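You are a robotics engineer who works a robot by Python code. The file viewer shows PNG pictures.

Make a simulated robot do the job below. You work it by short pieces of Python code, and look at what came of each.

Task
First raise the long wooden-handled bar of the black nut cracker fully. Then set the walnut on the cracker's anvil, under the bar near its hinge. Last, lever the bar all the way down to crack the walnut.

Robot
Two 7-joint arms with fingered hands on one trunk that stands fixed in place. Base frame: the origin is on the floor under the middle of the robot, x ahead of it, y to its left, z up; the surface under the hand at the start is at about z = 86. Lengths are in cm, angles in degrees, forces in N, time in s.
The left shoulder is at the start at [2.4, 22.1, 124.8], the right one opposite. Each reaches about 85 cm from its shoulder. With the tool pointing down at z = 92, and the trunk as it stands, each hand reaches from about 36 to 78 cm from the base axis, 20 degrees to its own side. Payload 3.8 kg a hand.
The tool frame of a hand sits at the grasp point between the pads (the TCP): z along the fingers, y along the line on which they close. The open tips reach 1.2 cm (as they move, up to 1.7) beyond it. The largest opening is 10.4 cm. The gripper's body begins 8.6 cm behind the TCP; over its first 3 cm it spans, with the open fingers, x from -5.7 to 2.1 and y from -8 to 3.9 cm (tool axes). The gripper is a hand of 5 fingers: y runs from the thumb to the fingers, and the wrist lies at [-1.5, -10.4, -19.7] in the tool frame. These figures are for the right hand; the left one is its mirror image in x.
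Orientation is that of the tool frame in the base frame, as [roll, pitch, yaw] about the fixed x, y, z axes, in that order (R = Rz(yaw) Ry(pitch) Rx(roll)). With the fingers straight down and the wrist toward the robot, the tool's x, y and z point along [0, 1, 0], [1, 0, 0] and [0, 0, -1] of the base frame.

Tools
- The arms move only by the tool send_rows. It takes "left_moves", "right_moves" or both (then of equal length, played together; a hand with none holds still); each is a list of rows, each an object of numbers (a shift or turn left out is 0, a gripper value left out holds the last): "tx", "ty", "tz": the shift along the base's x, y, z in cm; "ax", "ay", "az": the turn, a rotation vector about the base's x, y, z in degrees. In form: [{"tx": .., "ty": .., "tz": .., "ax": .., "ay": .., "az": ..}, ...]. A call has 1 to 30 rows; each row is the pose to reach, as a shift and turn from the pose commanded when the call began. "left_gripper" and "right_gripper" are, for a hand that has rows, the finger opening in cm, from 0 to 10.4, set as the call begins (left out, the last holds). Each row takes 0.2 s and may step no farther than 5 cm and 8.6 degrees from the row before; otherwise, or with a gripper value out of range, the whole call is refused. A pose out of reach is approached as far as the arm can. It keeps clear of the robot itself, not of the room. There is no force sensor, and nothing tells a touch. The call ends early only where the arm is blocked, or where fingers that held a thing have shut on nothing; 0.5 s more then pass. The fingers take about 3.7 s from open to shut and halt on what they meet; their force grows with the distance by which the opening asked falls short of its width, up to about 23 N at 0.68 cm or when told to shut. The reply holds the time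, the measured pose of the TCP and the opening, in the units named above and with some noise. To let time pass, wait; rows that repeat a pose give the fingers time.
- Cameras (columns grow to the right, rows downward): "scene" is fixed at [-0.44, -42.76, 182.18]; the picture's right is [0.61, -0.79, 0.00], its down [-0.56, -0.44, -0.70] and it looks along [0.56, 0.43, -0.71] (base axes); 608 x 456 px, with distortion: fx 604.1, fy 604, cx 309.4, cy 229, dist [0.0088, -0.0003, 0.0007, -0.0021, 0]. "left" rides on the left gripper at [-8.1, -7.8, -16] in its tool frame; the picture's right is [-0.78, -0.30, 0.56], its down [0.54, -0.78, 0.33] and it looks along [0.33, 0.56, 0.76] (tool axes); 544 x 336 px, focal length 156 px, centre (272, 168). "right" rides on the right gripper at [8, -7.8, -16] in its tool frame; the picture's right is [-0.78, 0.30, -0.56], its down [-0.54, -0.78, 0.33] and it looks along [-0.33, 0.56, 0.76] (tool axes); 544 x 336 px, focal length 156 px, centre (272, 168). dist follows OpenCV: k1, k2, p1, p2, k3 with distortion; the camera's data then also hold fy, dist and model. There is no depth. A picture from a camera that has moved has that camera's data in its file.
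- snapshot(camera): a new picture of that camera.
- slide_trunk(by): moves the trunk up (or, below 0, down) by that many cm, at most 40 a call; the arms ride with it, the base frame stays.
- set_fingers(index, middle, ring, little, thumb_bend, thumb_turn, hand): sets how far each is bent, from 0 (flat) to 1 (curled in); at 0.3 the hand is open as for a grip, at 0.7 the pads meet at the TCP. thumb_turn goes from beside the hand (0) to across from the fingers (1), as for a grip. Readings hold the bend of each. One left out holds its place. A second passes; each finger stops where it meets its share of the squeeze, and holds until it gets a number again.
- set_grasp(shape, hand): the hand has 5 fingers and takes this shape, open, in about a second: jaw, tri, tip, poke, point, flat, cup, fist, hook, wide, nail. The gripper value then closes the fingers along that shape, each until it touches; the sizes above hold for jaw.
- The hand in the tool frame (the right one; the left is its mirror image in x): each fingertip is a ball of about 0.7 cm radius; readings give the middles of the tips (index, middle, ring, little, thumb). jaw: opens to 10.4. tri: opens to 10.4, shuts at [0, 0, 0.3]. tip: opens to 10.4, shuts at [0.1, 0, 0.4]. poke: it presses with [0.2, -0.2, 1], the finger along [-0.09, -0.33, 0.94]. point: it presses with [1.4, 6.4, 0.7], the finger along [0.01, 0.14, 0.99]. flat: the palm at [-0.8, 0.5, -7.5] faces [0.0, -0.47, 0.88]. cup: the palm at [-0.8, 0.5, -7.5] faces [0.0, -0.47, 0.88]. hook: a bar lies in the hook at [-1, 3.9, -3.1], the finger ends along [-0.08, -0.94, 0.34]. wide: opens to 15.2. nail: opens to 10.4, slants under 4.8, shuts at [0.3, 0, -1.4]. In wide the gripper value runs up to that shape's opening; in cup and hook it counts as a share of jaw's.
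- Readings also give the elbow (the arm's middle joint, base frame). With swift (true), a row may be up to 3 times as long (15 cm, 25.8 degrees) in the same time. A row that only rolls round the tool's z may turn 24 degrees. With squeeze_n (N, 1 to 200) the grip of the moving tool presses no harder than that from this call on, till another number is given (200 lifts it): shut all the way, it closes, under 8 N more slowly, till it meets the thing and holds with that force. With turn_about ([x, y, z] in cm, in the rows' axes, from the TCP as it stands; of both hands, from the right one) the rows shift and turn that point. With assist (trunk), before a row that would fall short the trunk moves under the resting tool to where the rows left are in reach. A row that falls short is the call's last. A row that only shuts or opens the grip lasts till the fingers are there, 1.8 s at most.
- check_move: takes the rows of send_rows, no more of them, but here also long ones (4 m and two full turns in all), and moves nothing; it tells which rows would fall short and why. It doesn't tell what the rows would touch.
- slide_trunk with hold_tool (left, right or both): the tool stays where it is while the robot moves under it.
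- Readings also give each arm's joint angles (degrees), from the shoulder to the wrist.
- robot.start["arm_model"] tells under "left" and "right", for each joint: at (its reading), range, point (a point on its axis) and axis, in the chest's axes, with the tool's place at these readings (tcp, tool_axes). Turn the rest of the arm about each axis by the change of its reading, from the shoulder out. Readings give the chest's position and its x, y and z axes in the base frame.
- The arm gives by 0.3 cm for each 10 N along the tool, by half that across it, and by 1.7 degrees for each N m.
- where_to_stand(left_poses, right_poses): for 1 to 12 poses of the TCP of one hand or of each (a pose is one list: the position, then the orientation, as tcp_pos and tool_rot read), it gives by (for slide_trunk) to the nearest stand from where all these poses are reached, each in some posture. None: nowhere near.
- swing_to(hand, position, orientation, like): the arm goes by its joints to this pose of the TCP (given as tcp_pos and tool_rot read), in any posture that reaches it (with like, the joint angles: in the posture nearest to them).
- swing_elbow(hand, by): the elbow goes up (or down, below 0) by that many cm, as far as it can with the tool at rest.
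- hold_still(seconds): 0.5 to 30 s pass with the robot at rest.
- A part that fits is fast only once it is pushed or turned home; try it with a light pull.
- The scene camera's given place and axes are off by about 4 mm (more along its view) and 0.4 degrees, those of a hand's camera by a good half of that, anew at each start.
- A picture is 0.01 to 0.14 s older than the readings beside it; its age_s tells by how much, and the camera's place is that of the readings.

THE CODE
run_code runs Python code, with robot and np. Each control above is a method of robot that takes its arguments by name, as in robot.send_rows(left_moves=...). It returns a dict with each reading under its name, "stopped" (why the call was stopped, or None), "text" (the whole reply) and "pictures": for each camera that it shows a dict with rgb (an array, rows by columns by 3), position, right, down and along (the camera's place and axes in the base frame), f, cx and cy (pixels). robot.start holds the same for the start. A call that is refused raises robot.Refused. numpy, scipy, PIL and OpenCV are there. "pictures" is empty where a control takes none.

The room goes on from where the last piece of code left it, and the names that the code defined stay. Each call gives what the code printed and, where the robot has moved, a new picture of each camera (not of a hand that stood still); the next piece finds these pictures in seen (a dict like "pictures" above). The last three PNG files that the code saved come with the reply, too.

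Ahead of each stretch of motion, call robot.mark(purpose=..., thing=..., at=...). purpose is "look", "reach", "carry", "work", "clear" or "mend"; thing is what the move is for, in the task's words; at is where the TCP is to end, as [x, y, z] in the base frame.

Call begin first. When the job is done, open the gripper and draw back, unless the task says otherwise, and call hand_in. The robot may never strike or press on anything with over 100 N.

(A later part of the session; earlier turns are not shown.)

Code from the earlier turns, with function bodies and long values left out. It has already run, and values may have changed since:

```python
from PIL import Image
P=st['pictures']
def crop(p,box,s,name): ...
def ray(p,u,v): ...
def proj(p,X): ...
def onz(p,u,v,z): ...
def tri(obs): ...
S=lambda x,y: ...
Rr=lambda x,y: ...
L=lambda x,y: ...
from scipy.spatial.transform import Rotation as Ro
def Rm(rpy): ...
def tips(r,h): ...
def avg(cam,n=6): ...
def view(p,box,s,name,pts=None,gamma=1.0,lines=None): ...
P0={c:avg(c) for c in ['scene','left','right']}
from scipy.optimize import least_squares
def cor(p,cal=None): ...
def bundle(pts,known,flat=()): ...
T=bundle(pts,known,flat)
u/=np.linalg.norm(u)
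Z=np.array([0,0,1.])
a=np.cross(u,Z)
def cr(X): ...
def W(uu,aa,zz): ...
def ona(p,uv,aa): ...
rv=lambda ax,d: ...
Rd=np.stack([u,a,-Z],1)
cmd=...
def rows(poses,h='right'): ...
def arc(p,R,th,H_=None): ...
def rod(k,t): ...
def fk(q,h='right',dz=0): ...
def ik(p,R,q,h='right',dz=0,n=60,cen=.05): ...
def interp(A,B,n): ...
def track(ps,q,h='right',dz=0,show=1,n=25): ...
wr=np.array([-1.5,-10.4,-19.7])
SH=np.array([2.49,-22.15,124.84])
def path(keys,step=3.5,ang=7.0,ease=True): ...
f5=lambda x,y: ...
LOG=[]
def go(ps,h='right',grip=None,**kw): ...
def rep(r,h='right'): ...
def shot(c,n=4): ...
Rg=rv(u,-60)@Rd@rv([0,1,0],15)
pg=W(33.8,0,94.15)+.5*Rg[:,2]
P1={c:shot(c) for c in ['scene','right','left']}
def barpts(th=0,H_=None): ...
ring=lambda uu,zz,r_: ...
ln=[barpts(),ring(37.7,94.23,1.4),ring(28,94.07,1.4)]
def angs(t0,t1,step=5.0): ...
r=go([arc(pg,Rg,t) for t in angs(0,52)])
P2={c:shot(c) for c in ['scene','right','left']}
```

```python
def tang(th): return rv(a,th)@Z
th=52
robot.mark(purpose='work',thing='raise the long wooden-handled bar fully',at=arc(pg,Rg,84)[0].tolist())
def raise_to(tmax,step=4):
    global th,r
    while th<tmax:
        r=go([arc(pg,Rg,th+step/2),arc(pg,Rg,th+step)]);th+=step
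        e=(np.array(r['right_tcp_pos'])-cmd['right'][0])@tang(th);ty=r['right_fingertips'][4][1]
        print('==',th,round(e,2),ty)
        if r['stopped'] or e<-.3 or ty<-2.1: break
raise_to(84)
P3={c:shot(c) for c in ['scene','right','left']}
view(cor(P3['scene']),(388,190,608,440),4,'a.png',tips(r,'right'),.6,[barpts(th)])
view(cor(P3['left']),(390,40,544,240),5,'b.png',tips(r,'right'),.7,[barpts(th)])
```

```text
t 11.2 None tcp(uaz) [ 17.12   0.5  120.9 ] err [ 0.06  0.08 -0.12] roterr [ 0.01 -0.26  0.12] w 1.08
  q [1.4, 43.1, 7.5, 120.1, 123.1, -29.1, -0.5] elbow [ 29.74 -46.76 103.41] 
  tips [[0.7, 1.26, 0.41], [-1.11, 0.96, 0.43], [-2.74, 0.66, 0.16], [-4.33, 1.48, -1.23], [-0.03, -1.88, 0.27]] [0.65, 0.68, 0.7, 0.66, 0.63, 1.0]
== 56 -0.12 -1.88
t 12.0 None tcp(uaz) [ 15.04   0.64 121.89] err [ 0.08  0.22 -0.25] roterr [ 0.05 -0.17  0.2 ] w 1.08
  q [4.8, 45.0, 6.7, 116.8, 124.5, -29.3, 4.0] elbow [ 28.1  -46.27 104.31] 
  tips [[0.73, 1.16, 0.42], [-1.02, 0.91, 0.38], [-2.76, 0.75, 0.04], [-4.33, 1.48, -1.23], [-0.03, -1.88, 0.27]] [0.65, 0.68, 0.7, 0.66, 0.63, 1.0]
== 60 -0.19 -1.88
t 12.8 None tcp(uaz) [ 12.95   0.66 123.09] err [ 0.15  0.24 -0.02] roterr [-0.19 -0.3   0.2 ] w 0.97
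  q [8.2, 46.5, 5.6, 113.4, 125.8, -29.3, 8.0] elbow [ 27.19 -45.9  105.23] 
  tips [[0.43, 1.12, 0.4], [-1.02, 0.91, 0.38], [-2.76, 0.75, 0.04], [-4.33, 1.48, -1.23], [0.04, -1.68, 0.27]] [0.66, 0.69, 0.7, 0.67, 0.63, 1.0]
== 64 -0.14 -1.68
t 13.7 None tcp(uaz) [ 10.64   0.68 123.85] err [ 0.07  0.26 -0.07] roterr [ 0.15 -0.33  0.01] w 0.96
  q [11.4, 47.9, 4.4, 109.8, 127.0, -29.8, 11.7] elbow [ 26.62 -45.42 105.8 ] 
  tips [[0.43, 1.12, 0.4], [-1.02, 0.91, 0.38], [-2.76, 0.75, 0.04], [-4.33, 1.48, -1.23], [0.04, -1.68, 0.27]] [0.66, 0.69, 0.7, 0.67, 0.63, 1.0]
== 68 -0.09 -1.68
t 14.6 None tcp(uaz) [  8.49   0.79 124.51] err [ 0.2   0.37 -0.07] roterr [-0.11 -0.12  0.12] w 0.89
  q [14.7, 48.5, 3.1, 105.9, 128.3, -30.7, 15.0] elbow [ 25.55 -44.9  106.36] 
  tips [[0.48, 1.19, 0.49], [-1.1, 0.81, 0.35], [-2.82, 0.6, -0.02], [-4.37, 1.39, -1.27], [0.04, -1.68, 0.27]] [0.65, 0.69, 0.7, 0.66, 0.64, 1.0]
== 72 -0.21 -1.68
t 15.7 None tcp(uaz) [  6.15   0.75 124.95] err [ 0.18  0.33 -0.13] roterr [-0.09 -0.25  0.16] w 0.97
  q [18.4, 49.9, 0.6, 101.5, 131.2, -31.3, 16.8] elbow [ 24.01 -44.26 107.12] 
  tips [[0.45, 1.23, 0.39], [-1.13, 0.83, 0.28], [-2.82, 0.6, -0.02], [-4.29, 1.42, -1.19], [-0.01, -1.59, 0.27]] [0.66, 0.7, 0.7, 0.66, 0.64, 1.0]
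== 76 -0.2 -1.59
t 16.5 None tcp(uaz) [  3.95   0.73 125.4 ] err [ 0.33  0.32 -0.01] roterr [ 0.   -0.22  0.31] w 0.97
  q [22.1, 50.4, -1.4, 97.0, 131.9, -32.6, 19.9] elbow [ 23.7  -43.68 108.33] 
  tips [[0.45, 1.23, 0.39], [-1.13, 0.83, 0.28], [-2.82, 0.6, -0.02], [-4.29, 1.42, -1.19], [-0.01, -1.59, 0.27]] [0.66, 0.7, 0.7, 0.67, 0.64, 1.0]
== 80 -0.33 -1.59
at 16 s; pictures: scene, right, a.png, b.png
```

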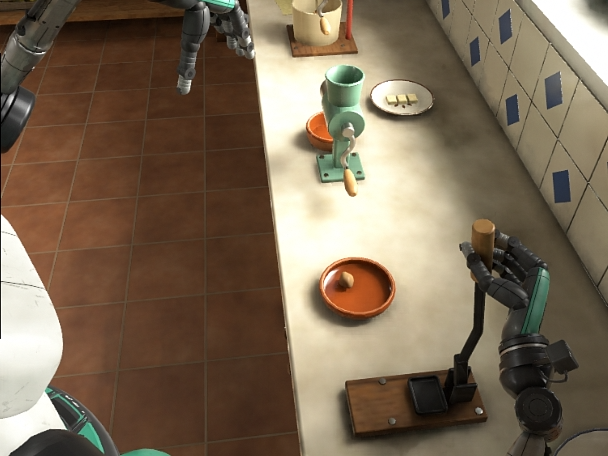

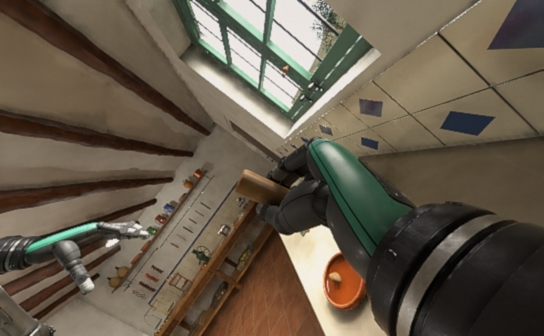

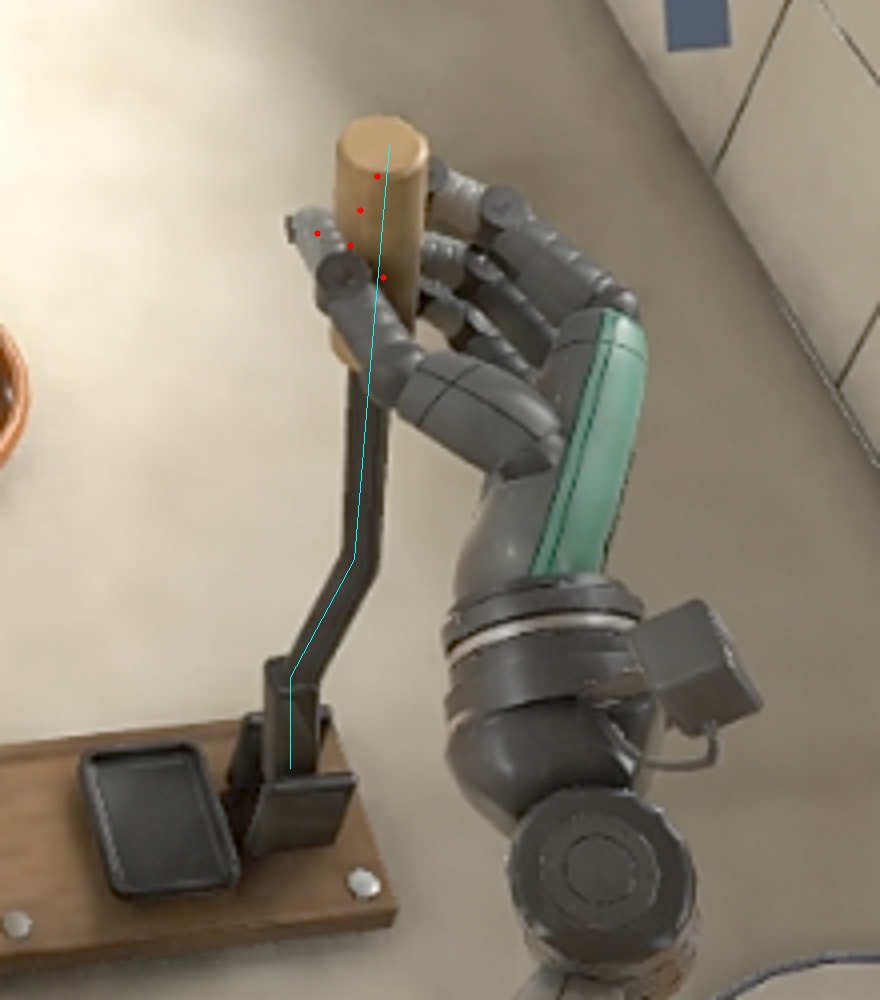

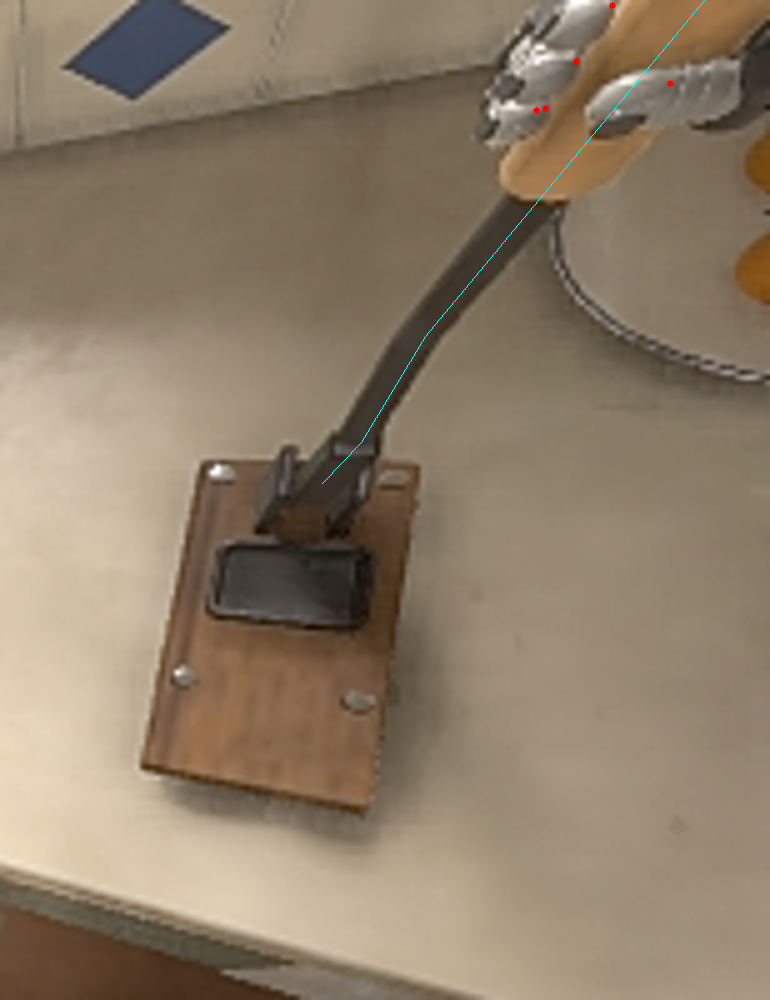

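```python
print([ (x['chest position'],x['chest axes'][0]) for x in LOG[::3]])
hc=W(33.8,0,94.15)
def hp(th,roll):
    Q=rv(u,-roll);return arc(hc+Q@(pg+.25*a-hc),Q@Rg,th)
rl=lambda t:(t-80)*1.15
print(robot.check_move(right_moves=rows([hp(t,rl(t)) for t in range(84,121,4)]))['text'])
print(cr([hp(t,rl(t))[0]+hp(t,rl(t))[1]@wr for t in range(84,121,8)]))
def raise_to(tmax,step=4):
    global th,r
    while th<tmax:
        r=go([hp(t,rl(t)) for t in (th+step/2,th+step)],squeeze_n=12);th+=step
        e=(np.array(r['right_tcp_pos'])-cmd['right'][0])@tang(th);ty=r['right_fingertips'][4][1]
        print('==',th,round(e,2),ty)
        if r['stopped'] or e<-.55 or ty<-2.0: break
robot.mark(purpose='work',thing='raise the long wooden-handled bar fully',at=hp(100,rl(100))[0].tolist())
raise_to(100)
P3={c:shot(c) for c in ['scene','right','left']}
view(cor(P3['scene']),(388,170,608,440),4,'a.png',tips(r,'right'),.6,[barpts(th)])
view(cor(P3['left']),(390,0,544,220),5,'b.png',tips(r,'right'),.7,[barpts(th)])
```

```text
[([-1.52, -0.02, 125.04], [0.9988, 0.0, -0.0499]), ([-1.38, 0.05, 124.9], [0.9987, 0.0, -0.0515]), ([-1.37, 0.06, 124.9], [0.9987, 0.0, -0.0517]), ([-1.21, 0.09, 124.95], [0.9987, 0.0, -0.0516])]
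every row is in reach
right fingertips at the last pose, as now bent (base frame): [[73.9, -44.5, 119.5], [73.5, -43.5, 118.3], [72.9, -42.6, 116.9], [71.9, -43.0, 115.1], [72.6, -42.1, 120.4]]
[[  1.9  -20.61 118.93]
 [  1.35 -20.1  119.05]
 [  0.62 -19.06 119.51]
 [ -0.47 -17.53 120.24]
 [ -2.06 -15.56 121.06]]
t 17.4 None tcp(uaz) [  2.7    0.94 125.63] err [1.51 0.26 0.04] roterr [ 0.02 -0.4   0.61] w 1.07
  q [22.4, 51.6, -3.2, 97.1, 130.6, -26.4, 24.6] elbow [ 23.6  -44.02 108.63] 
  tips [[0.6, 0.49, 0.21], [-1.02, 0.7, 0.22], [-2.77, 0.53, -0.1], [-4.3, 1.1, -1.33], [-0.31, -2.83, 0.4]] [0.71, 0.71, 0.71, 0.69, 0.69, 1.0]
== 84 -1.49 -2.83
at 17 s; pictures: scene, right, left, a.png, b.png
```

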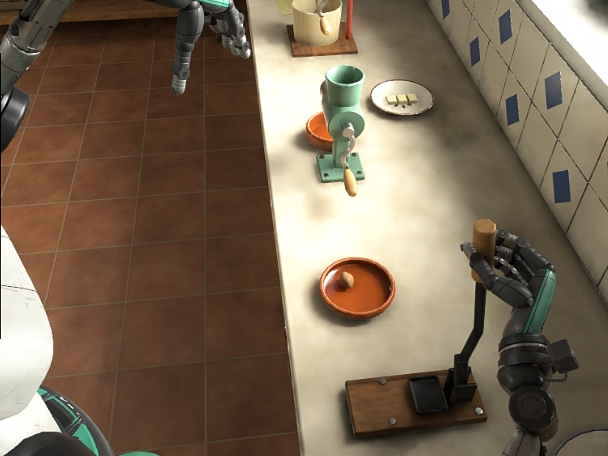

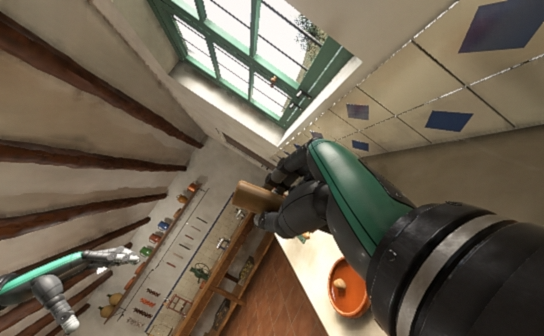

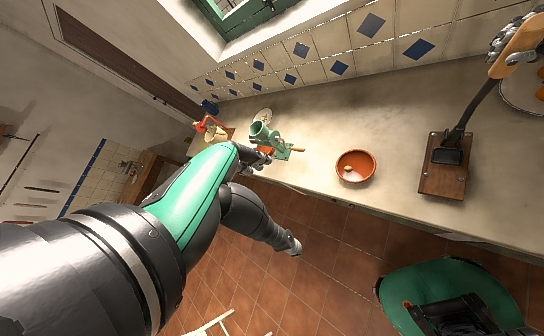

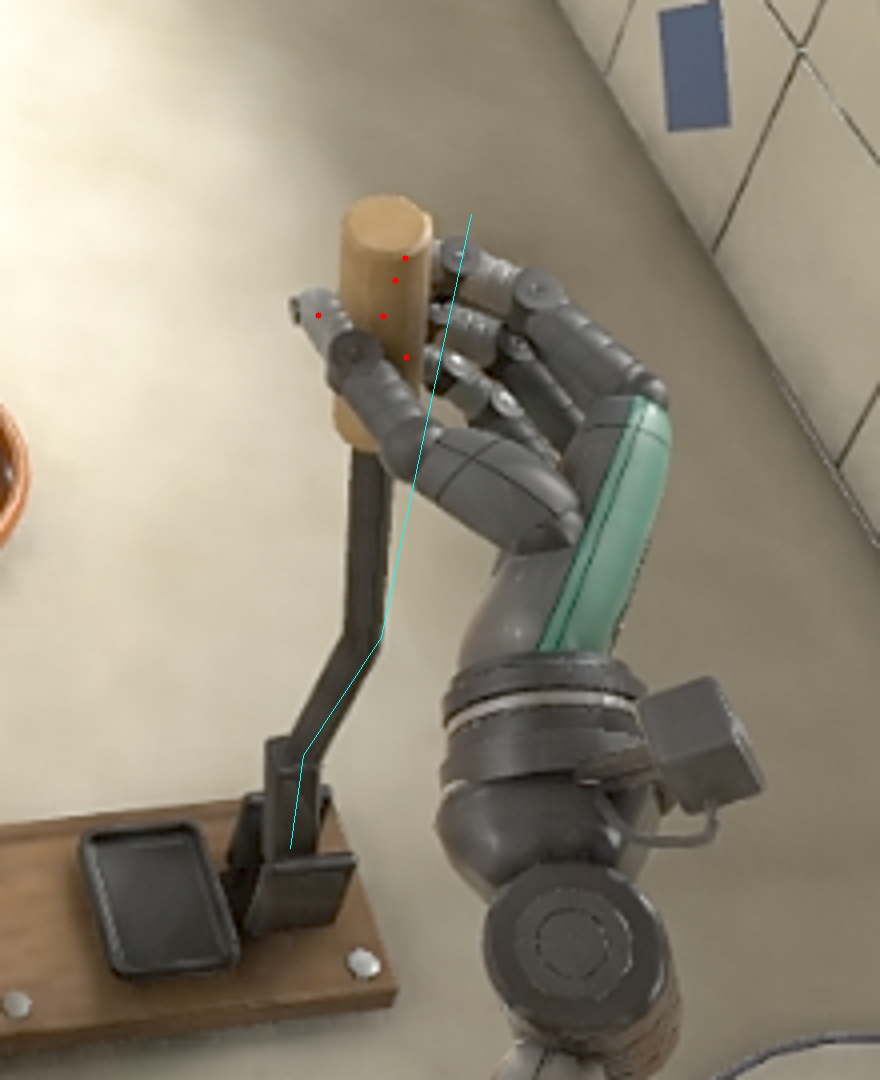

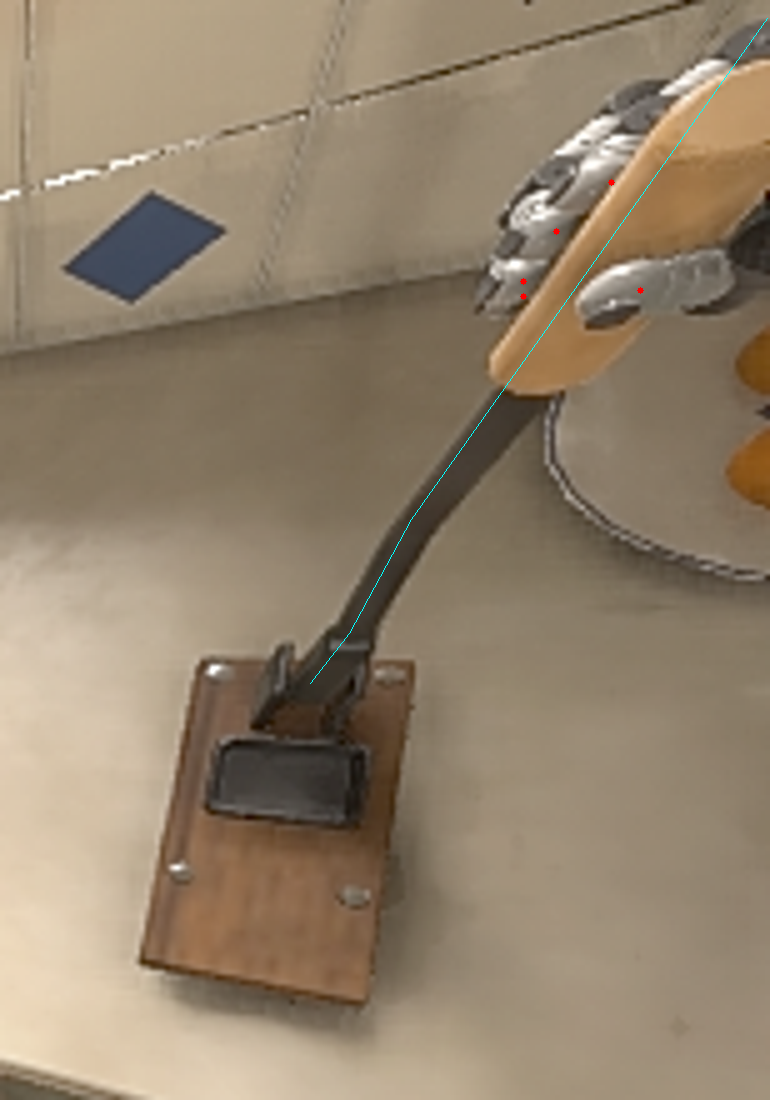

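```python
print(r['chest position'],r['chest axes'],r['left_tcp_pos'])
Vs=[P0['scene'],P0['right'],P0['left'],P2['right'],P3['right'],P3['left']]
ims=[];boxes=[]
for p in Vs:
    c=proj(cor(p),T['walnut'])[0].round().astype(int);b=(c[0]-14,c[1]-14,c[0]+14,c[1]+14);boxes.append(b)
    ims.append(view(cor(p),b,18,None,[T['walnut']],1))
Image.fromarray(np.vstack([np.hstack(ims[:3]),np.hstack(ims[3:])])).save('a.png');print(boxes)
view(cor(P3['scene']),(395,345,495,430),12,'b.png',None,.5,[np.array([W(*x,88.93) for x in [(2.9,-3.3),(7.9,-3.3),(7.9,3.3),(2.9,3.3),(2.9,-3.3)]])])
```

```text
[-1.81, 0.36, 124.91] [[0.9989, -0.0001, -0.0475], [-0.0001, 1.0, -0.003], [0.0475, 0.003, 0.9989]] [48.19, 10.57, 141.04]
[(np.int64(332), np.int64(265), np.int64(360), np.int64(293)), (np.int64(105), np.int64(90), np.int64(133), np.int64(118)), (np.int64(334), np.int64(155), np.int64(362), np.int64(183)), (np.int64(302), np.int64(251), np.int64(330), np.int64(279)), (np.int64(325), np.int64(269), np.int64(353), np.int64(297)), (np.int64(334), np.int64(154), np.int64(362), np.int64(182))]
at 17 s; pictures: a.png, b.png
```

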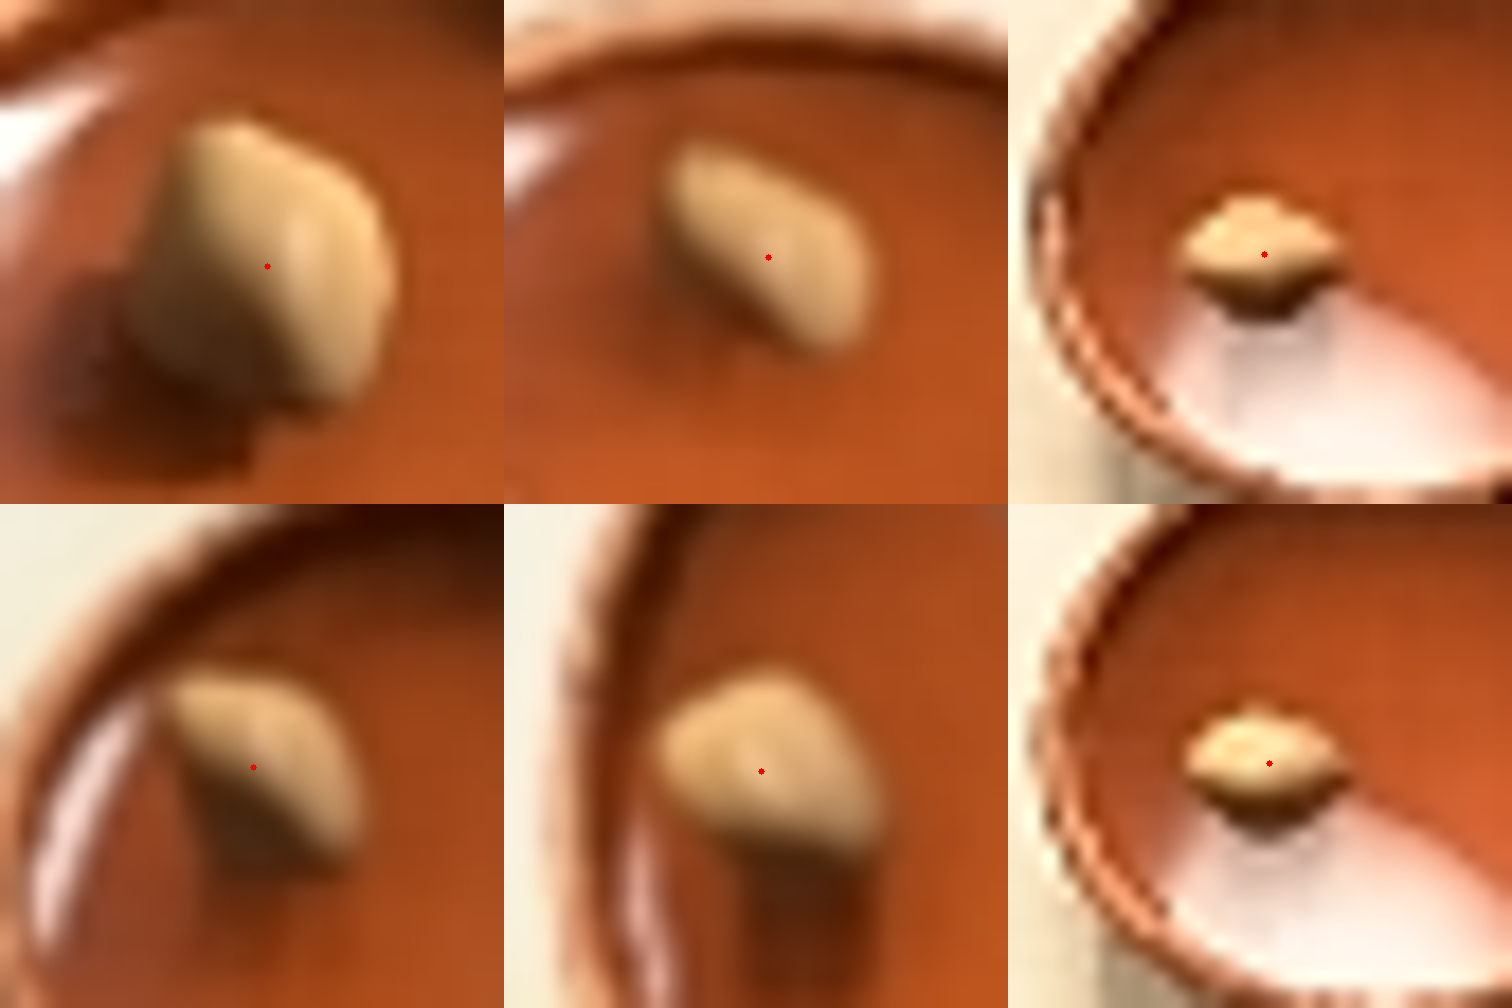

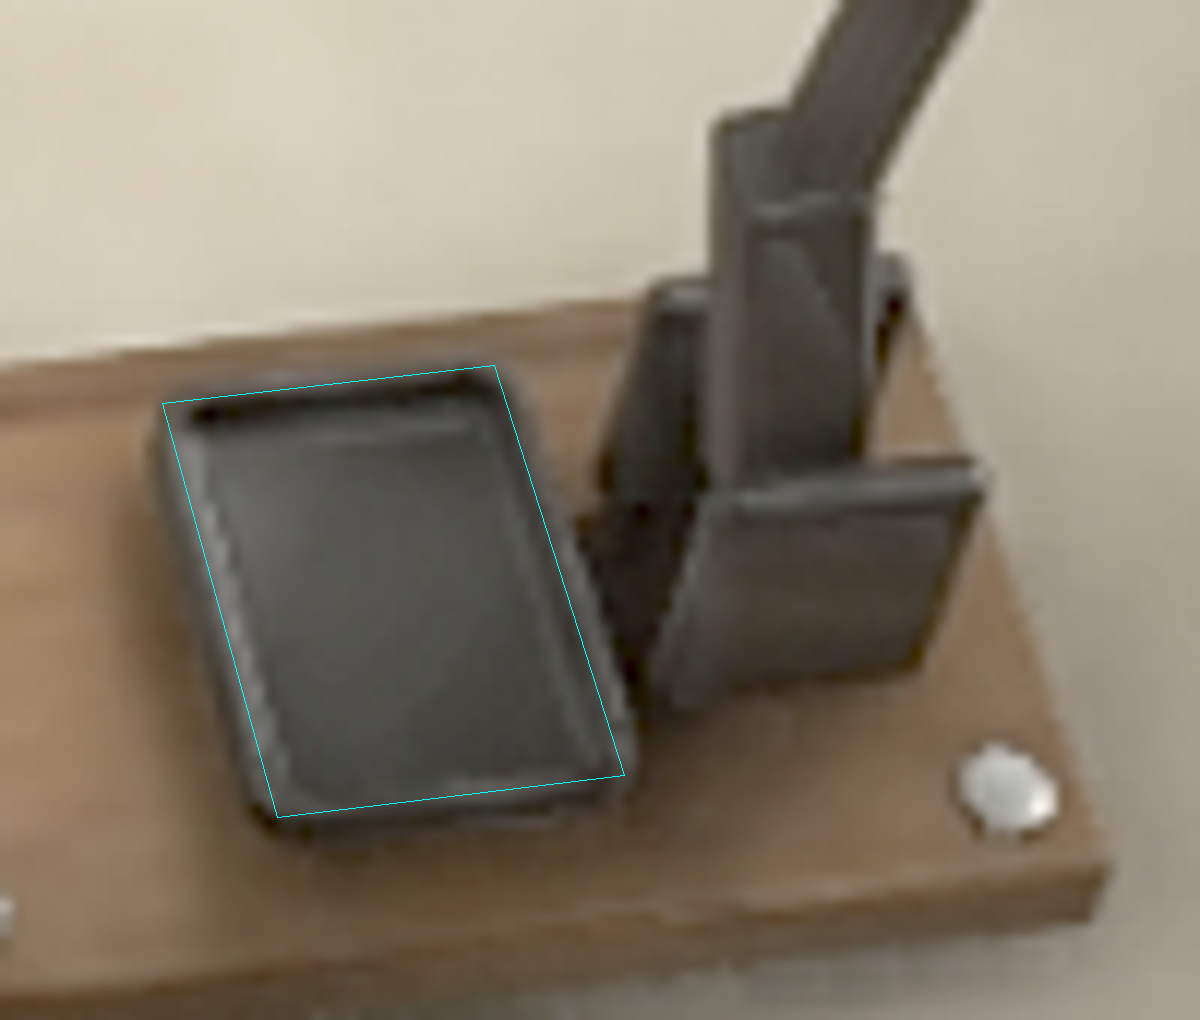

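```python
def ob(i,x,y): return (cor(Vs[i]),(boxes[i][0]+(x-504*(i%3))/18-.5,boxes[i][1]+(y-504*(i//3))/18-.5))
e1=[ob(0,215,135),ob(1,680,160),ob(2,1182,250),ob(3,170,685),ob(4,662,745),ob(5,1188,762)]
e2=[ob(0,330,385),ob(1,840,335),ob(2,1345,258),ob(3,340,840),ob(4,865,825),ob(5,1350,770)]
A_,ea=tri(e1);B_,eb=tri(e2);print(cr(A_),ea,cr(B_),eb,np.linalg.norm(A_-B_))
for x,y in zip(e1,e2):
    A_=onz(x[0],*x[1],88);B_=onz(y[0],*y[1],88);d=A_-B_;print(cr((A_+B_)/2),np.linalg.norm(d),np.degrees(np.arctan2(d[1],d[0])))
cen=[ob(0,263,266),ob(1,760,252),ob(2,1263,258),ob(3,258,770),ob(4,770,785),ob(5,1268,768)]
N,e=tri(cen);print(N,cr(N),e)
def circ(c,r_): return np.array([c+r_*np.array([np.cos(t),np.sin(t),0]) for t in np.linspace(0,2*np.pi,60)])
rimS=[(310+x/8-.5,245+y/8-.5) for x,y in [(92,320),(360,107),(675,340),(400,548),(170,168),(590,185),(600,480),(180,475)]]
rimR=[(85+x/10-.5,80+y/10-.5) for x,y in [(110,260),(330,107),(695,340),(460,465),(200,135),(570,180),(630,435),(230,400)]]
def f(x):
    return [np.linalg.norm(onz(cor(P[c]),*uv,x[2])[:2]-x[:2])-x[3] for c,l in [('scene',rimS),('right',rimR)] for uv in l]
s=least_squares(f,[68,-3,89,7]);D=s.x;print(D,cr(D[:3]),s.fun)
```

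```text
[15.17 29.09 88.92] [0.23 0.27 0.19 0.13 0.22 0.12] [14.04 26.22 87.38] [0.15 0.35 0.13 0.11 0.13 0.21] 3.450836061260956
[14.49 27.81 88.  ] 3.8666634099362183 54.88229361552031
[14.64 27.91 88.  ] 3.963134515789418 70.04910385932
[14.55 27.74 88.  ] 3.5558345425674203 52.25398740899219
[14.51 27.93 88.  ] 5.244316307861305 54.93843744254708
[14.74 27.65 88.  ] 4.832780885562051 65.6361094700457
[14.63 27.7  88.  ] 3.5448228060740874 52.24154009463809
[68.06 -0.26 87.92] [14.62 27.73 87.92] [0.05 0.13 0.01 0.11 0.15 0.04]
[67.93 -3.02 88.6   7.11] [12.77 25.68 88.6 ] [ 0.13  0.03  0.28  0.09  0.05  0.11  0.1   0.09  0.16 -0.03  0.09 -0.38
  0.01 -0.48  0.02 -0.24]
at 17 s; pictures: none, as the robot has not moved
```

```python
rel=hp(81.0,4.6)
robot.mark(purpose='clear',thing='wooden handle of the raised bar',at=rel[0].tolist())
r=go(interp(cmd['right'],rel,9),grip=8.5)
P4={c:shot(c) for c in ['scene','right','left']}
view(cor(P4['scene']),(388,170,608,440),4,'a.png',tips(r,'right'),.6,[barpts(80)])
```

```text
t 19.6 None tcp(uaz) [  3.01   0.69 125.55] err [0.04 0.   0.07] roterr [-0.08  0.11  0.02] w 8.68
  q [20.5, 51.1, -1.5, 99.2, 129.6, -25.9, 22.7] elbow [ 23.78 -44.1  108.04] 
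  tips [[0.6, 4.89, 0.43], [-1.04, 5.02, 0.4], [-2.77, 5.03, -0.02], [-4.3, 5.04, -1.56], [0.02, -5.1, 0.31]] [0.37, 0.37, 0.37, 0.38, 0.37, 0.98]
at 20 s; pictures: scene, right, left, a.png
```

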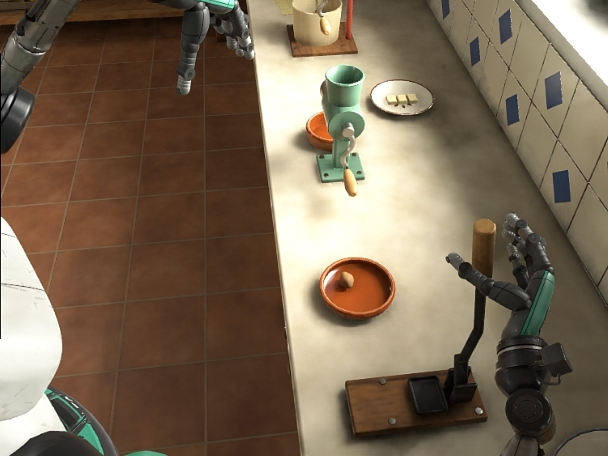

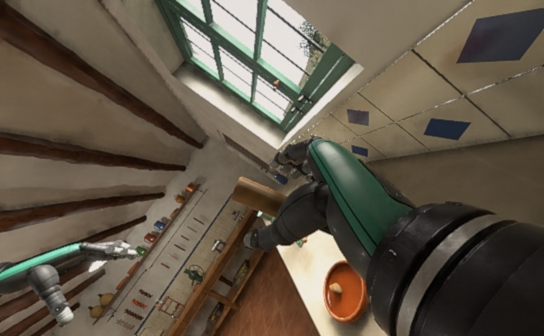

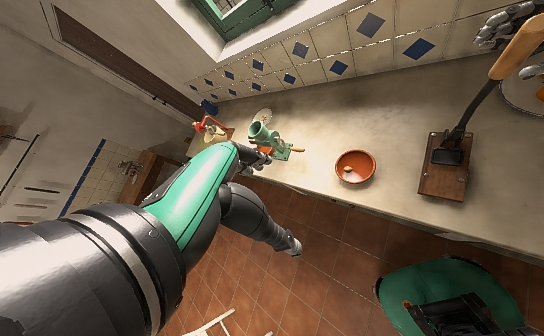

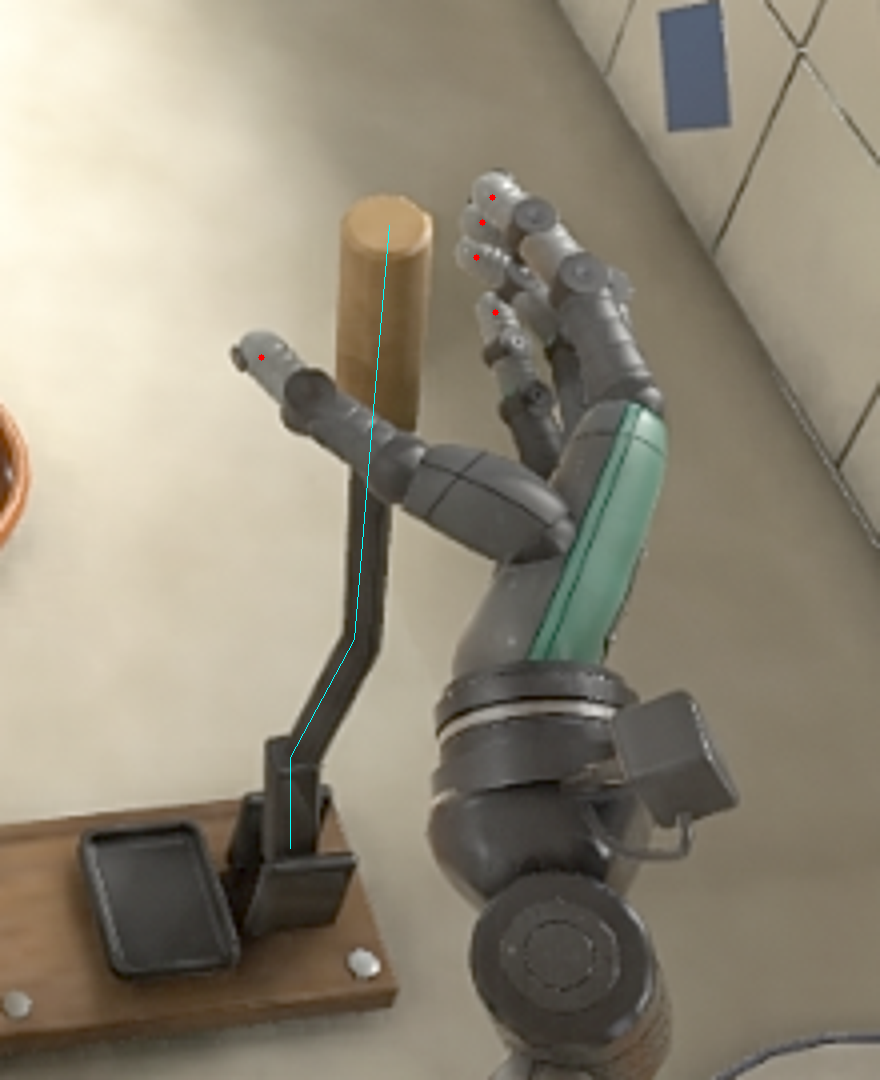

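```python
def seg(A,B,r0,r1,n=4): return [np.r_[np.array(A)+(np.array(B)-A)*s,r0+(r1-r0)*s] for s in np.linspace(0,1,n)]
def handmodel(y=5.0):
    M=[]
    for x,xm,dz in [(.6,1.2,0),(-1.05,-.9,0),(-2.77,-2.9,-.4),(-4.3,-4.8,-1.9)]:
        c=[(xm,3,-7.5+dz/2),((x+xm)/2,y*.45+3.3,-3.8+dz*.7),(x,y+.7,-1.3+dz),(x,y-.1,.9+dz)]
        for A,B in zip(c,c[1:]):M+=seg(A,B,.9,.9)
    M+=seg((0,-y,.8),(0,-y,-2),.8,1)+seg((0,-y,-2),(0,-y+.7,-5),1,1.2)+seg((0,-y+.7,-5),(0,-3.5,-10),1.5,1.8)
    for x in (.4,-1.7,-3.9):M+=seg((x,2,-8.6),(x,-5,-13),1.8,2.2)
    M+=[np.r_[-1.5,-7,-15.5,4.5],np.r_[-1.5,-10.4,-19.7,5.5],np.r_[8.3,-8.3,-17,2.8]]
    return np.array(M)
def barballs(t=80):
    B=barpts(t);return np.array(seg(B[0],B[1],1.3,1.3,8)+seg(B[1],B[2],.8,.8,8)+seg(B[2],B[3],.8,.8,14)+seg(B[3],B[4],1.5,1.5,12))
JU=np.array([np.r_[W(*c[:3]),c[3]] for c in [(6.3,-36.9,101,6.3),(0,-36.9,114.5,6),(-1,-36.9,124,2),(0,-36.9,128,2),(1,-36.9,132,2),(2,-36.9,136,2),(3,-36.9,140,2)]])
def clear(ps,M,O):
    return np.array([(np.linalg.norm((p+M[:,:3]@R.T)[:,None]-O[None,:,:3],axis=2)-M[:,3:]-O[:,3]).min() for p,R in ps])
Rp=rv(Z,8)@Rd@rv([0,1,0],-35)
print(cr(N+Rp@wr))
pre=N-8.5*Rp[:,2]
c0=cmd['right'];sl=lambda s:Ro.from_rotvec(Ro.from_matrix(Rp@c0[1].T).as_rotvec()*s).as_matrix()@c0[1]
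print(np.degrees(Ro.from_matrix(Rp@c0[1].T).as_rotvec())@np.stack([u,a,Z],1))
ps=path([c0,(W(5.5,0,132),sl(.12)),(W(12,2,133.5),sl(.3)),(W(19,13,120),sl(.65)),(pre,Rp)],step=4,ang=7.5)
print(len(ps),clear(ps,handmodel(),barballs()),clear(ps,handmodel(),JU),np.round([np.linalg.norm(p+R@wr-SH) for p,R in ps]))
print(cr([p+R@wr for p,R in ps]))
Rq=Rd@rv([0,1,0],-35)
print(robot.check_move(right_moves=rows(ps+[(N,Rp),(N+8*Z,Rp),(W(12,0,97),Rq),(W(5.4,0,90),Rq)]))['text'])
```

```text
[ 23.14  16.03 104.91]
[  68.61 -119.8    24.89]
22 [ 2.26  2.62  2.05  1.27  1.57  2.74  3.52  3.79  4.05  4.54  5.43  6.54
  7.66  8.63  9.52 11.27 13.62 16.17 18.8  21.1  22.79 23.78] [ 6.1   7.8   7.86  8.07  9.02 10.19 11.59 13.48 15.9  18.69 21.75 24.94
 28.06 31.15 33.66 35.89 38.19 40.57 42.7  44.13 45.18 45.8 ] [45. 44. 44. 43. 42. 42. 42. 41. 41. 40. 40. 40. 41. 42. 43. 44. 46. 48.
 50. 52. 53. 54.]
[[  3.16 -21.16 121.71]
 [  3.17 -21.74 126.01]
 [  3.56 -22.   129.1 ]
 [  4.63 -21.77 131.39]
 [  6.16 -21.1  133.56]
 [  7.68 -20.15 135.53]
 [  8.92 -18.98 137.08]
 [ 10.32 -17.36 137.79]
 [ 11.86 -15.36 137.79]
 [ 13.47 -13.05 137.22]
 [ 15.08 -10.53 136.22]
 [ 16.6   -7.89 134.94]
 [ 17.93  -5.2  133.54]
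 [ 19.14  -2.5  131.94]
 [ 20.46   0.31 129.84]
 [ 21.85   3.16 127.28]
 [ 23.22   5.89 124.45]
 [ 24.54   8.5  121.39]
 [ 25.81  11.02 118.14]
 [ 26.87  13.14 115.18]
 [ 27.58  14.56 113.07]
 [ 27.97  15.35 111.88]]
every row is in reach
right fingertips at the last pose, as now bent (base frame): [[58.2, -22.8, 89.4], [59.3, -23.7, 90.3], [60.0, -24.4, 91.6], [60.4, -24.7, 93.7], [51.5, -30.2, 89.8]]
at 20 s; pictures: scene
```

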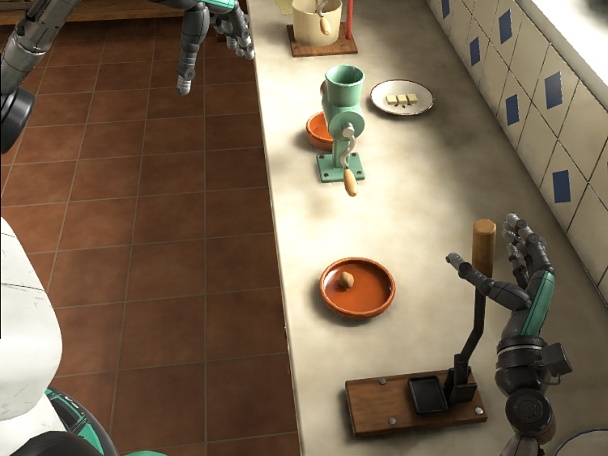

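```python
ps=path([c0,(W(5.2,0,132.8),sl(.12)),(W(12,2,134.3),sl(.3)),(W(19,13,120),sl(.65)),(pre,Rp)],step=4,ang=7.5)
c=clear(ps,handmodel(),barballs());print(c.min())
assert c.min()>1.5
robot.mark(purpose='reach',thing='walnut',at=N.tolist())
r=go(ps,grip=10.0)
r=robot.set_grasp(shape='tri',hand='right');rep(r)
P5={c:shot(c) for c in ['scene','right','left']}
view(cor(P5['right']),(130,130,350,290),6,'a.png',np.vstack([tips(r,'right'),N]),.8)
view(cor(P5['scene']),(240,200,420,360),6,'b.png',np.vstack([tips(r,'right'),N]),.7)
view(cor(P5['left']),(300,130,420,250),8,'c.png',np.vstack([tips(r,'right'),N]),.8)
```

```text
1.8641807452903696
t 24.5 None tcp(uaz) [19.73 27.   94.84] err [ 0.28 -0.05 -0.04] roterr [ 0.16 -0.02  0.06] w 9.75
  q [70.8, 12.5, -79.9, 71.4, 29.7, -53.9, 5.7] elbow [ 23.76 -17.21 114.2 ] 
  tips [[0.62, 5.69, 0.46], [-1.09, 5.67, 0.39], [-2.68, 5.81, 0.13], [-4.29, 5.57, -1.78], [0.05, -5.81, 0.17]] [0.32, 0.32, 0.31, 0.32, 0.33, 0.97]
t 25.4 None tcp(uaz) [19.75 26.97 94.83] err [ 0.3  -0.08 -0.05] roterr [ 0.08 -0.01  0.11] w 9.79
  q [70.8, 12.6, -79.8, 71.6, 29.6, -53.9, 5.9] elbow [ 24.16 -17.67 114.19] 
  tips [[0.81, 5.63, 0.37], [-0.85, 5.95, 0.37], [-2.48, -0.73, -5.32], [-3.6, -0.92, -5.71], [0.02, -5.98, 0.19]] [0.31, 0.3, 0.94, 0.93, 0.33, 0.97]
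at 25 s; pictures: scene, right, a.png, b.png, c.png
```

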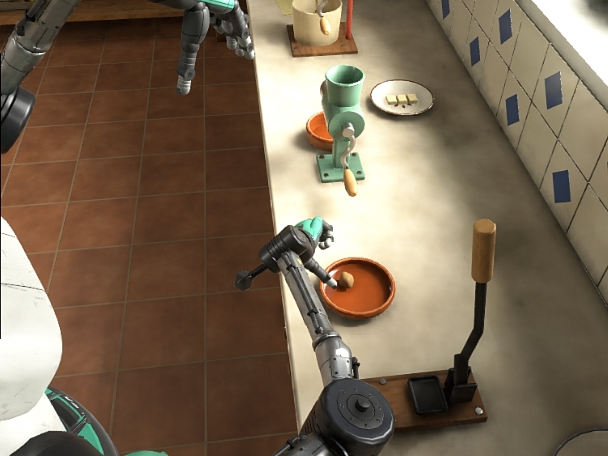

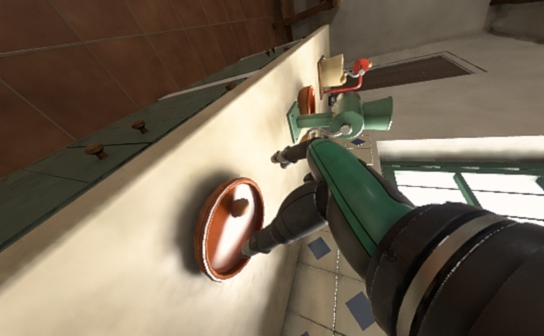

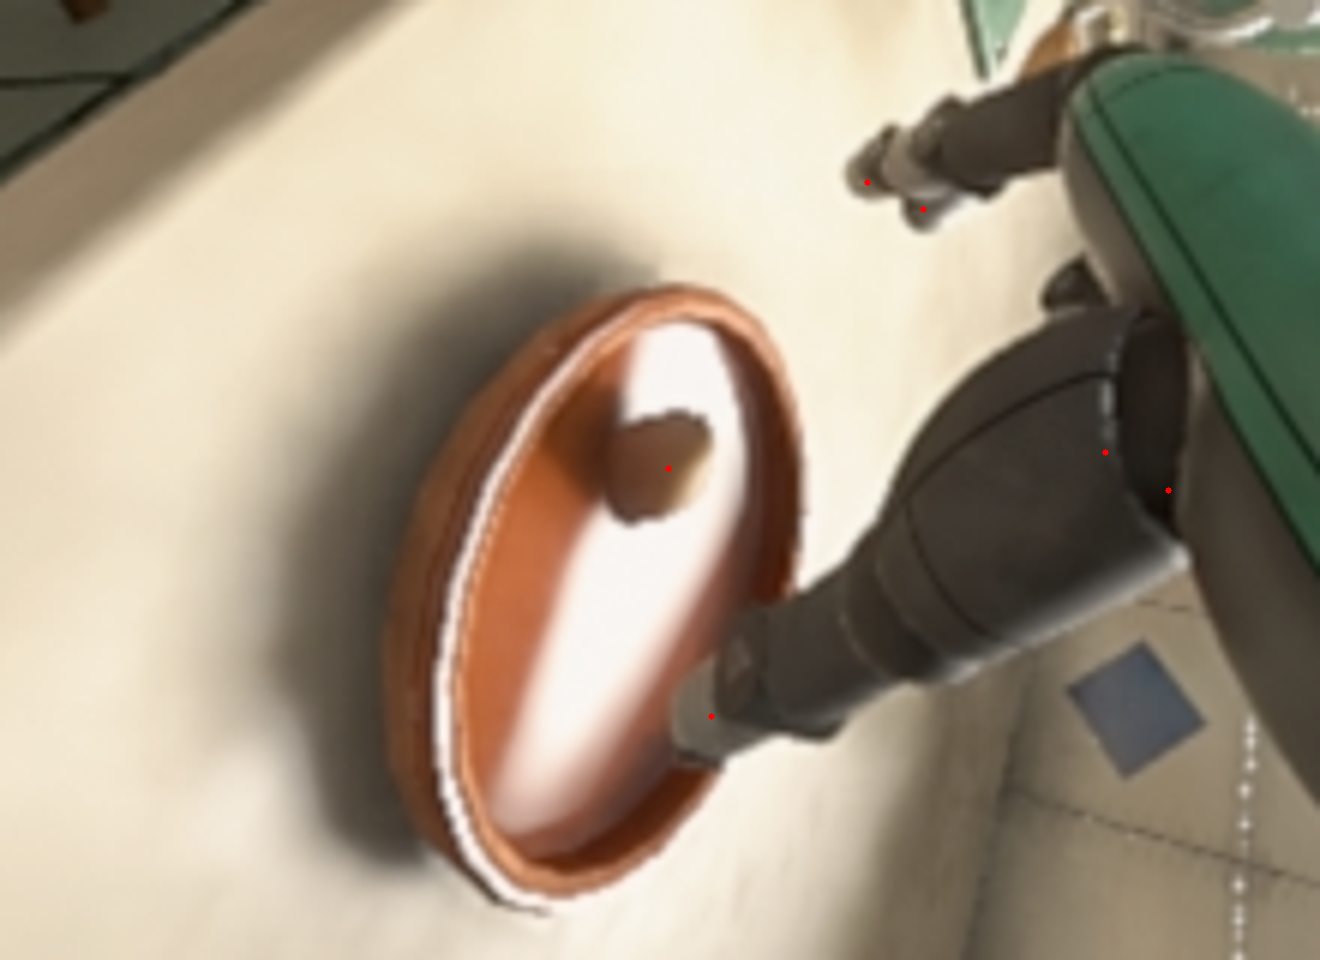

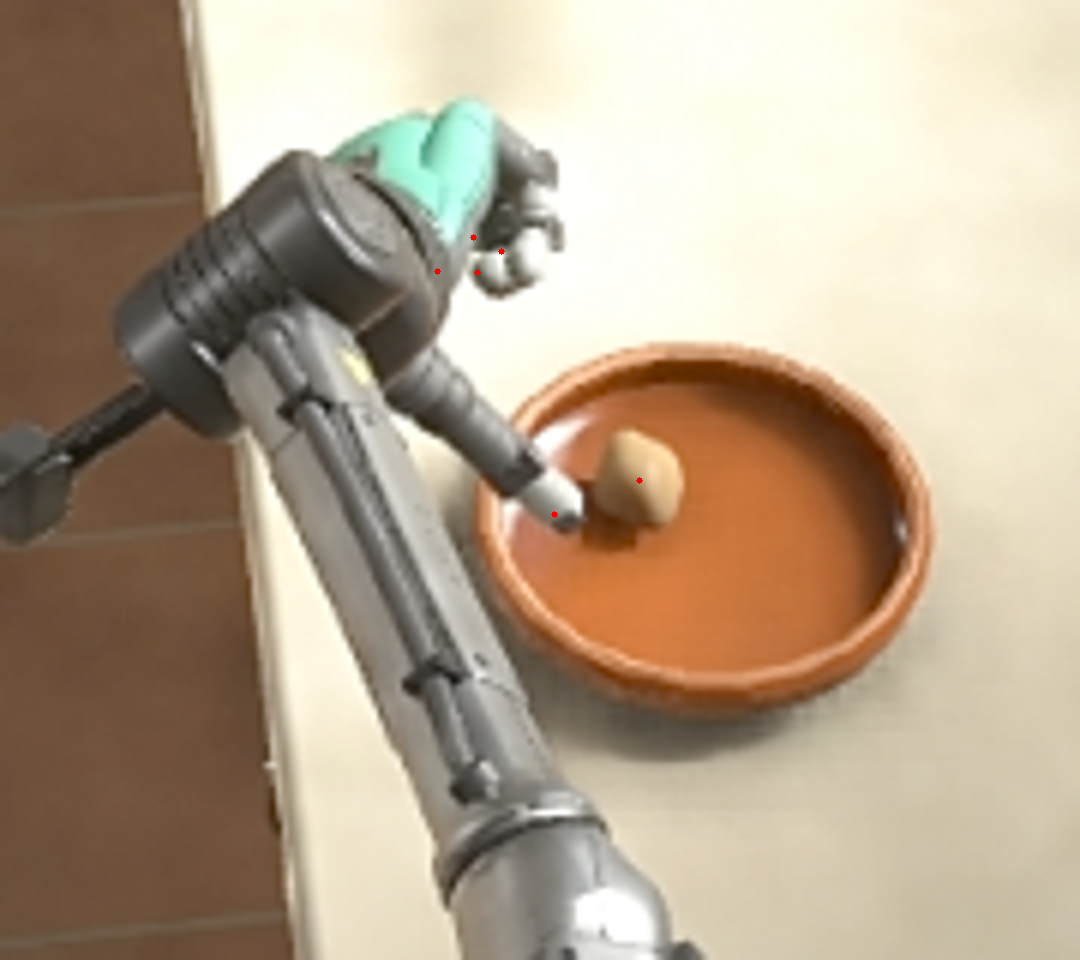

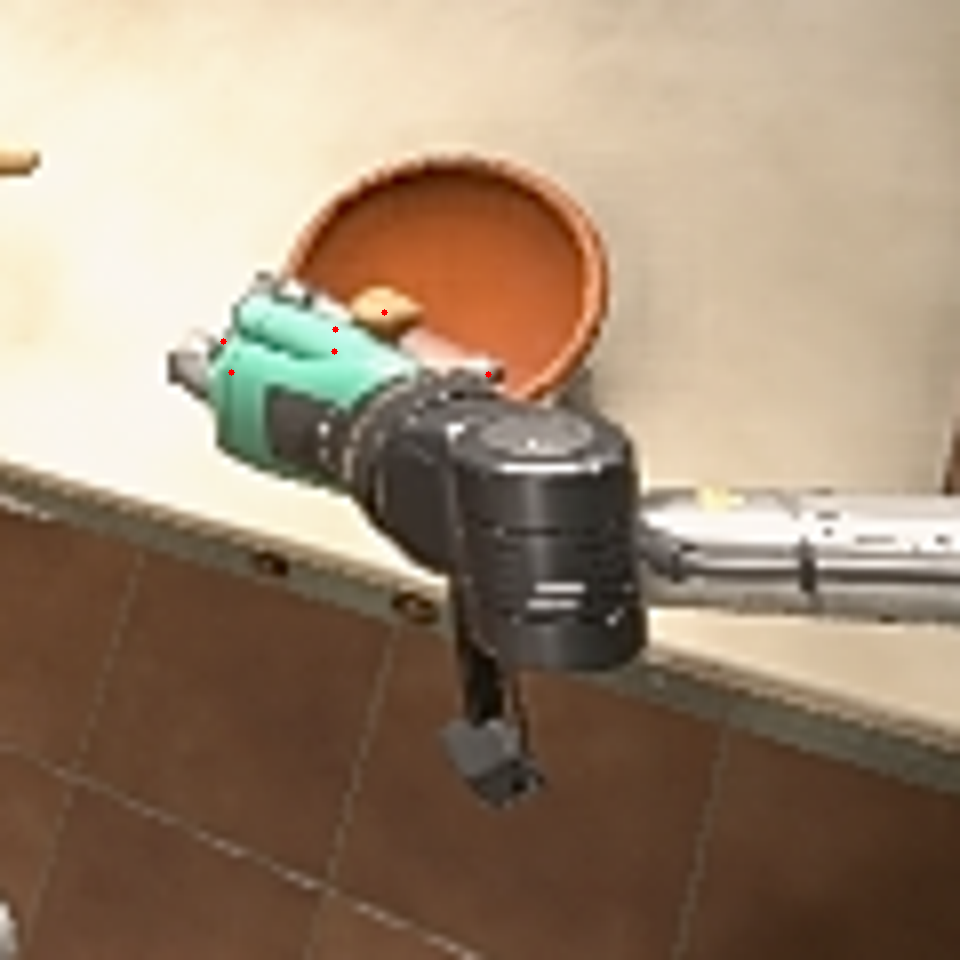

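```python
def tool_on_x(p,uv,rr,x):
    o,d=ray(cor(p),*uv);R=Rm(rr['right_tool_rot']);o=R.T@(o-rr['right_tcp_pos']);d=R.T@d
    return o+d*(x-o[0])/d[0]
r52=LOG[2];r80=LOG[-2]
print('shut',r52['right_fingertips'][0],[tool_on_x(P2['scene'],(300+x/5-.5,220+y/5-.5),r52,xx) for x,y,xx in [(348,250,1.4),(428,272,1.6),(565,370,1.8),(265,415,.8),(222,340,0)]])
print('shutL',[tool_on_x(P2['left'],(390+x/5-.5,60+y/5-.5),r52,xx) for x,y,xx in [(508,437,1.4),(628,374,1.6),(405,490,.7),(437,560,0)]])
print('open',r80['right_fingertips'][0],[tool_on_x(P4['scene'],(388+x/4-.5,170+y/4-.5),r80,xx) for x,y,xx in [(535,215,1.4),(582,272,1.6),(635,395,1.8),(312,388,.8),(235,340,0),(480,177,.6)]])
rim5=[(130+x/6-.5,130+y/6-.5) for x,y in [(680,296),(790,450),(785,590),(560,882),(455,720),(470,570),(540,410),(610,328),(755,335),(670,820),(485,835)]]
def f(x):
    C=circ(np.array([x[0],x[1],x[2]]),x[3]);C=np.array([C[i]+(C[i+1]-C[i])*s for i in range(59) for s in np.linspace(0,1,20)])
    return [np.linalg.norm(proj(cor(p),C)-uv,axis=1).min() for p,l in [(P['scene'],rimS),(P['right'],rimR),(P5['right'],rim5)] for uv in l]
s=least_squares(f,D,diff_step=1e-4);D=s.x;print(D,cr(D[:3]),s.fun)
N2,e=tri(cen[:1]+cen[3:5]+[(cor(P5['right']),(130+660/6-.5,130+466/6-.5))]*3);print(cr(N2),e)
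view(cor(P5['right']),(185,165,285,290),8,'a.png',[N2],.6,[circ(D[:3],D[3])])
```

```text
shut [0.7, 1.26, 0.41] [array([ 1.4 ,  2.14, -0.73]), array([ 1.6 ,  2.89, -3.13]), array([ 1.8 ,  2.88, -7.98]), array([ 0.8 , -2.64, -1.43]), array([ 0.  , -1.78,  1.5 ])]
shutL [array([ 1.4 ,  2.01, -0.55]), array([ 1.6 ,  2.76, -2.95]), array([0.7 , 1.13, 1.6 ]), array([ 0.  , -1.63,  1.47])]
open [0.6, 4.89, 0.43] [array([ 1.4 ,  5.03, -1.1 ]), array([ 1.6 ,  4.62, -3.55]), array([ 1.8 ,  2.68, -7.7 ]), array([ 0.8 , -4.91, -1.68]), array([ 0.  , -5.37,  1.24]), array([0.6 , 5.12, 1.23])]
[68.08 -2.89 88.17  7.26] [12.75 25.88 88.17] [0.18 0.3  1.01 0.78 0.1  0.55 0.44 0.8  0.43 0.04 0.14 1.55 0.05 1.2
 0.54 1.25 0.72 1.37 0.43 1.07 0.1  0.15 0.19 0.39 0.45 0.24 0.75]
[14.61 27.78 87.72] [0.14 0.17 0.1  0.08 0.08 0.08]
at 25 s; pictures: a.png
```

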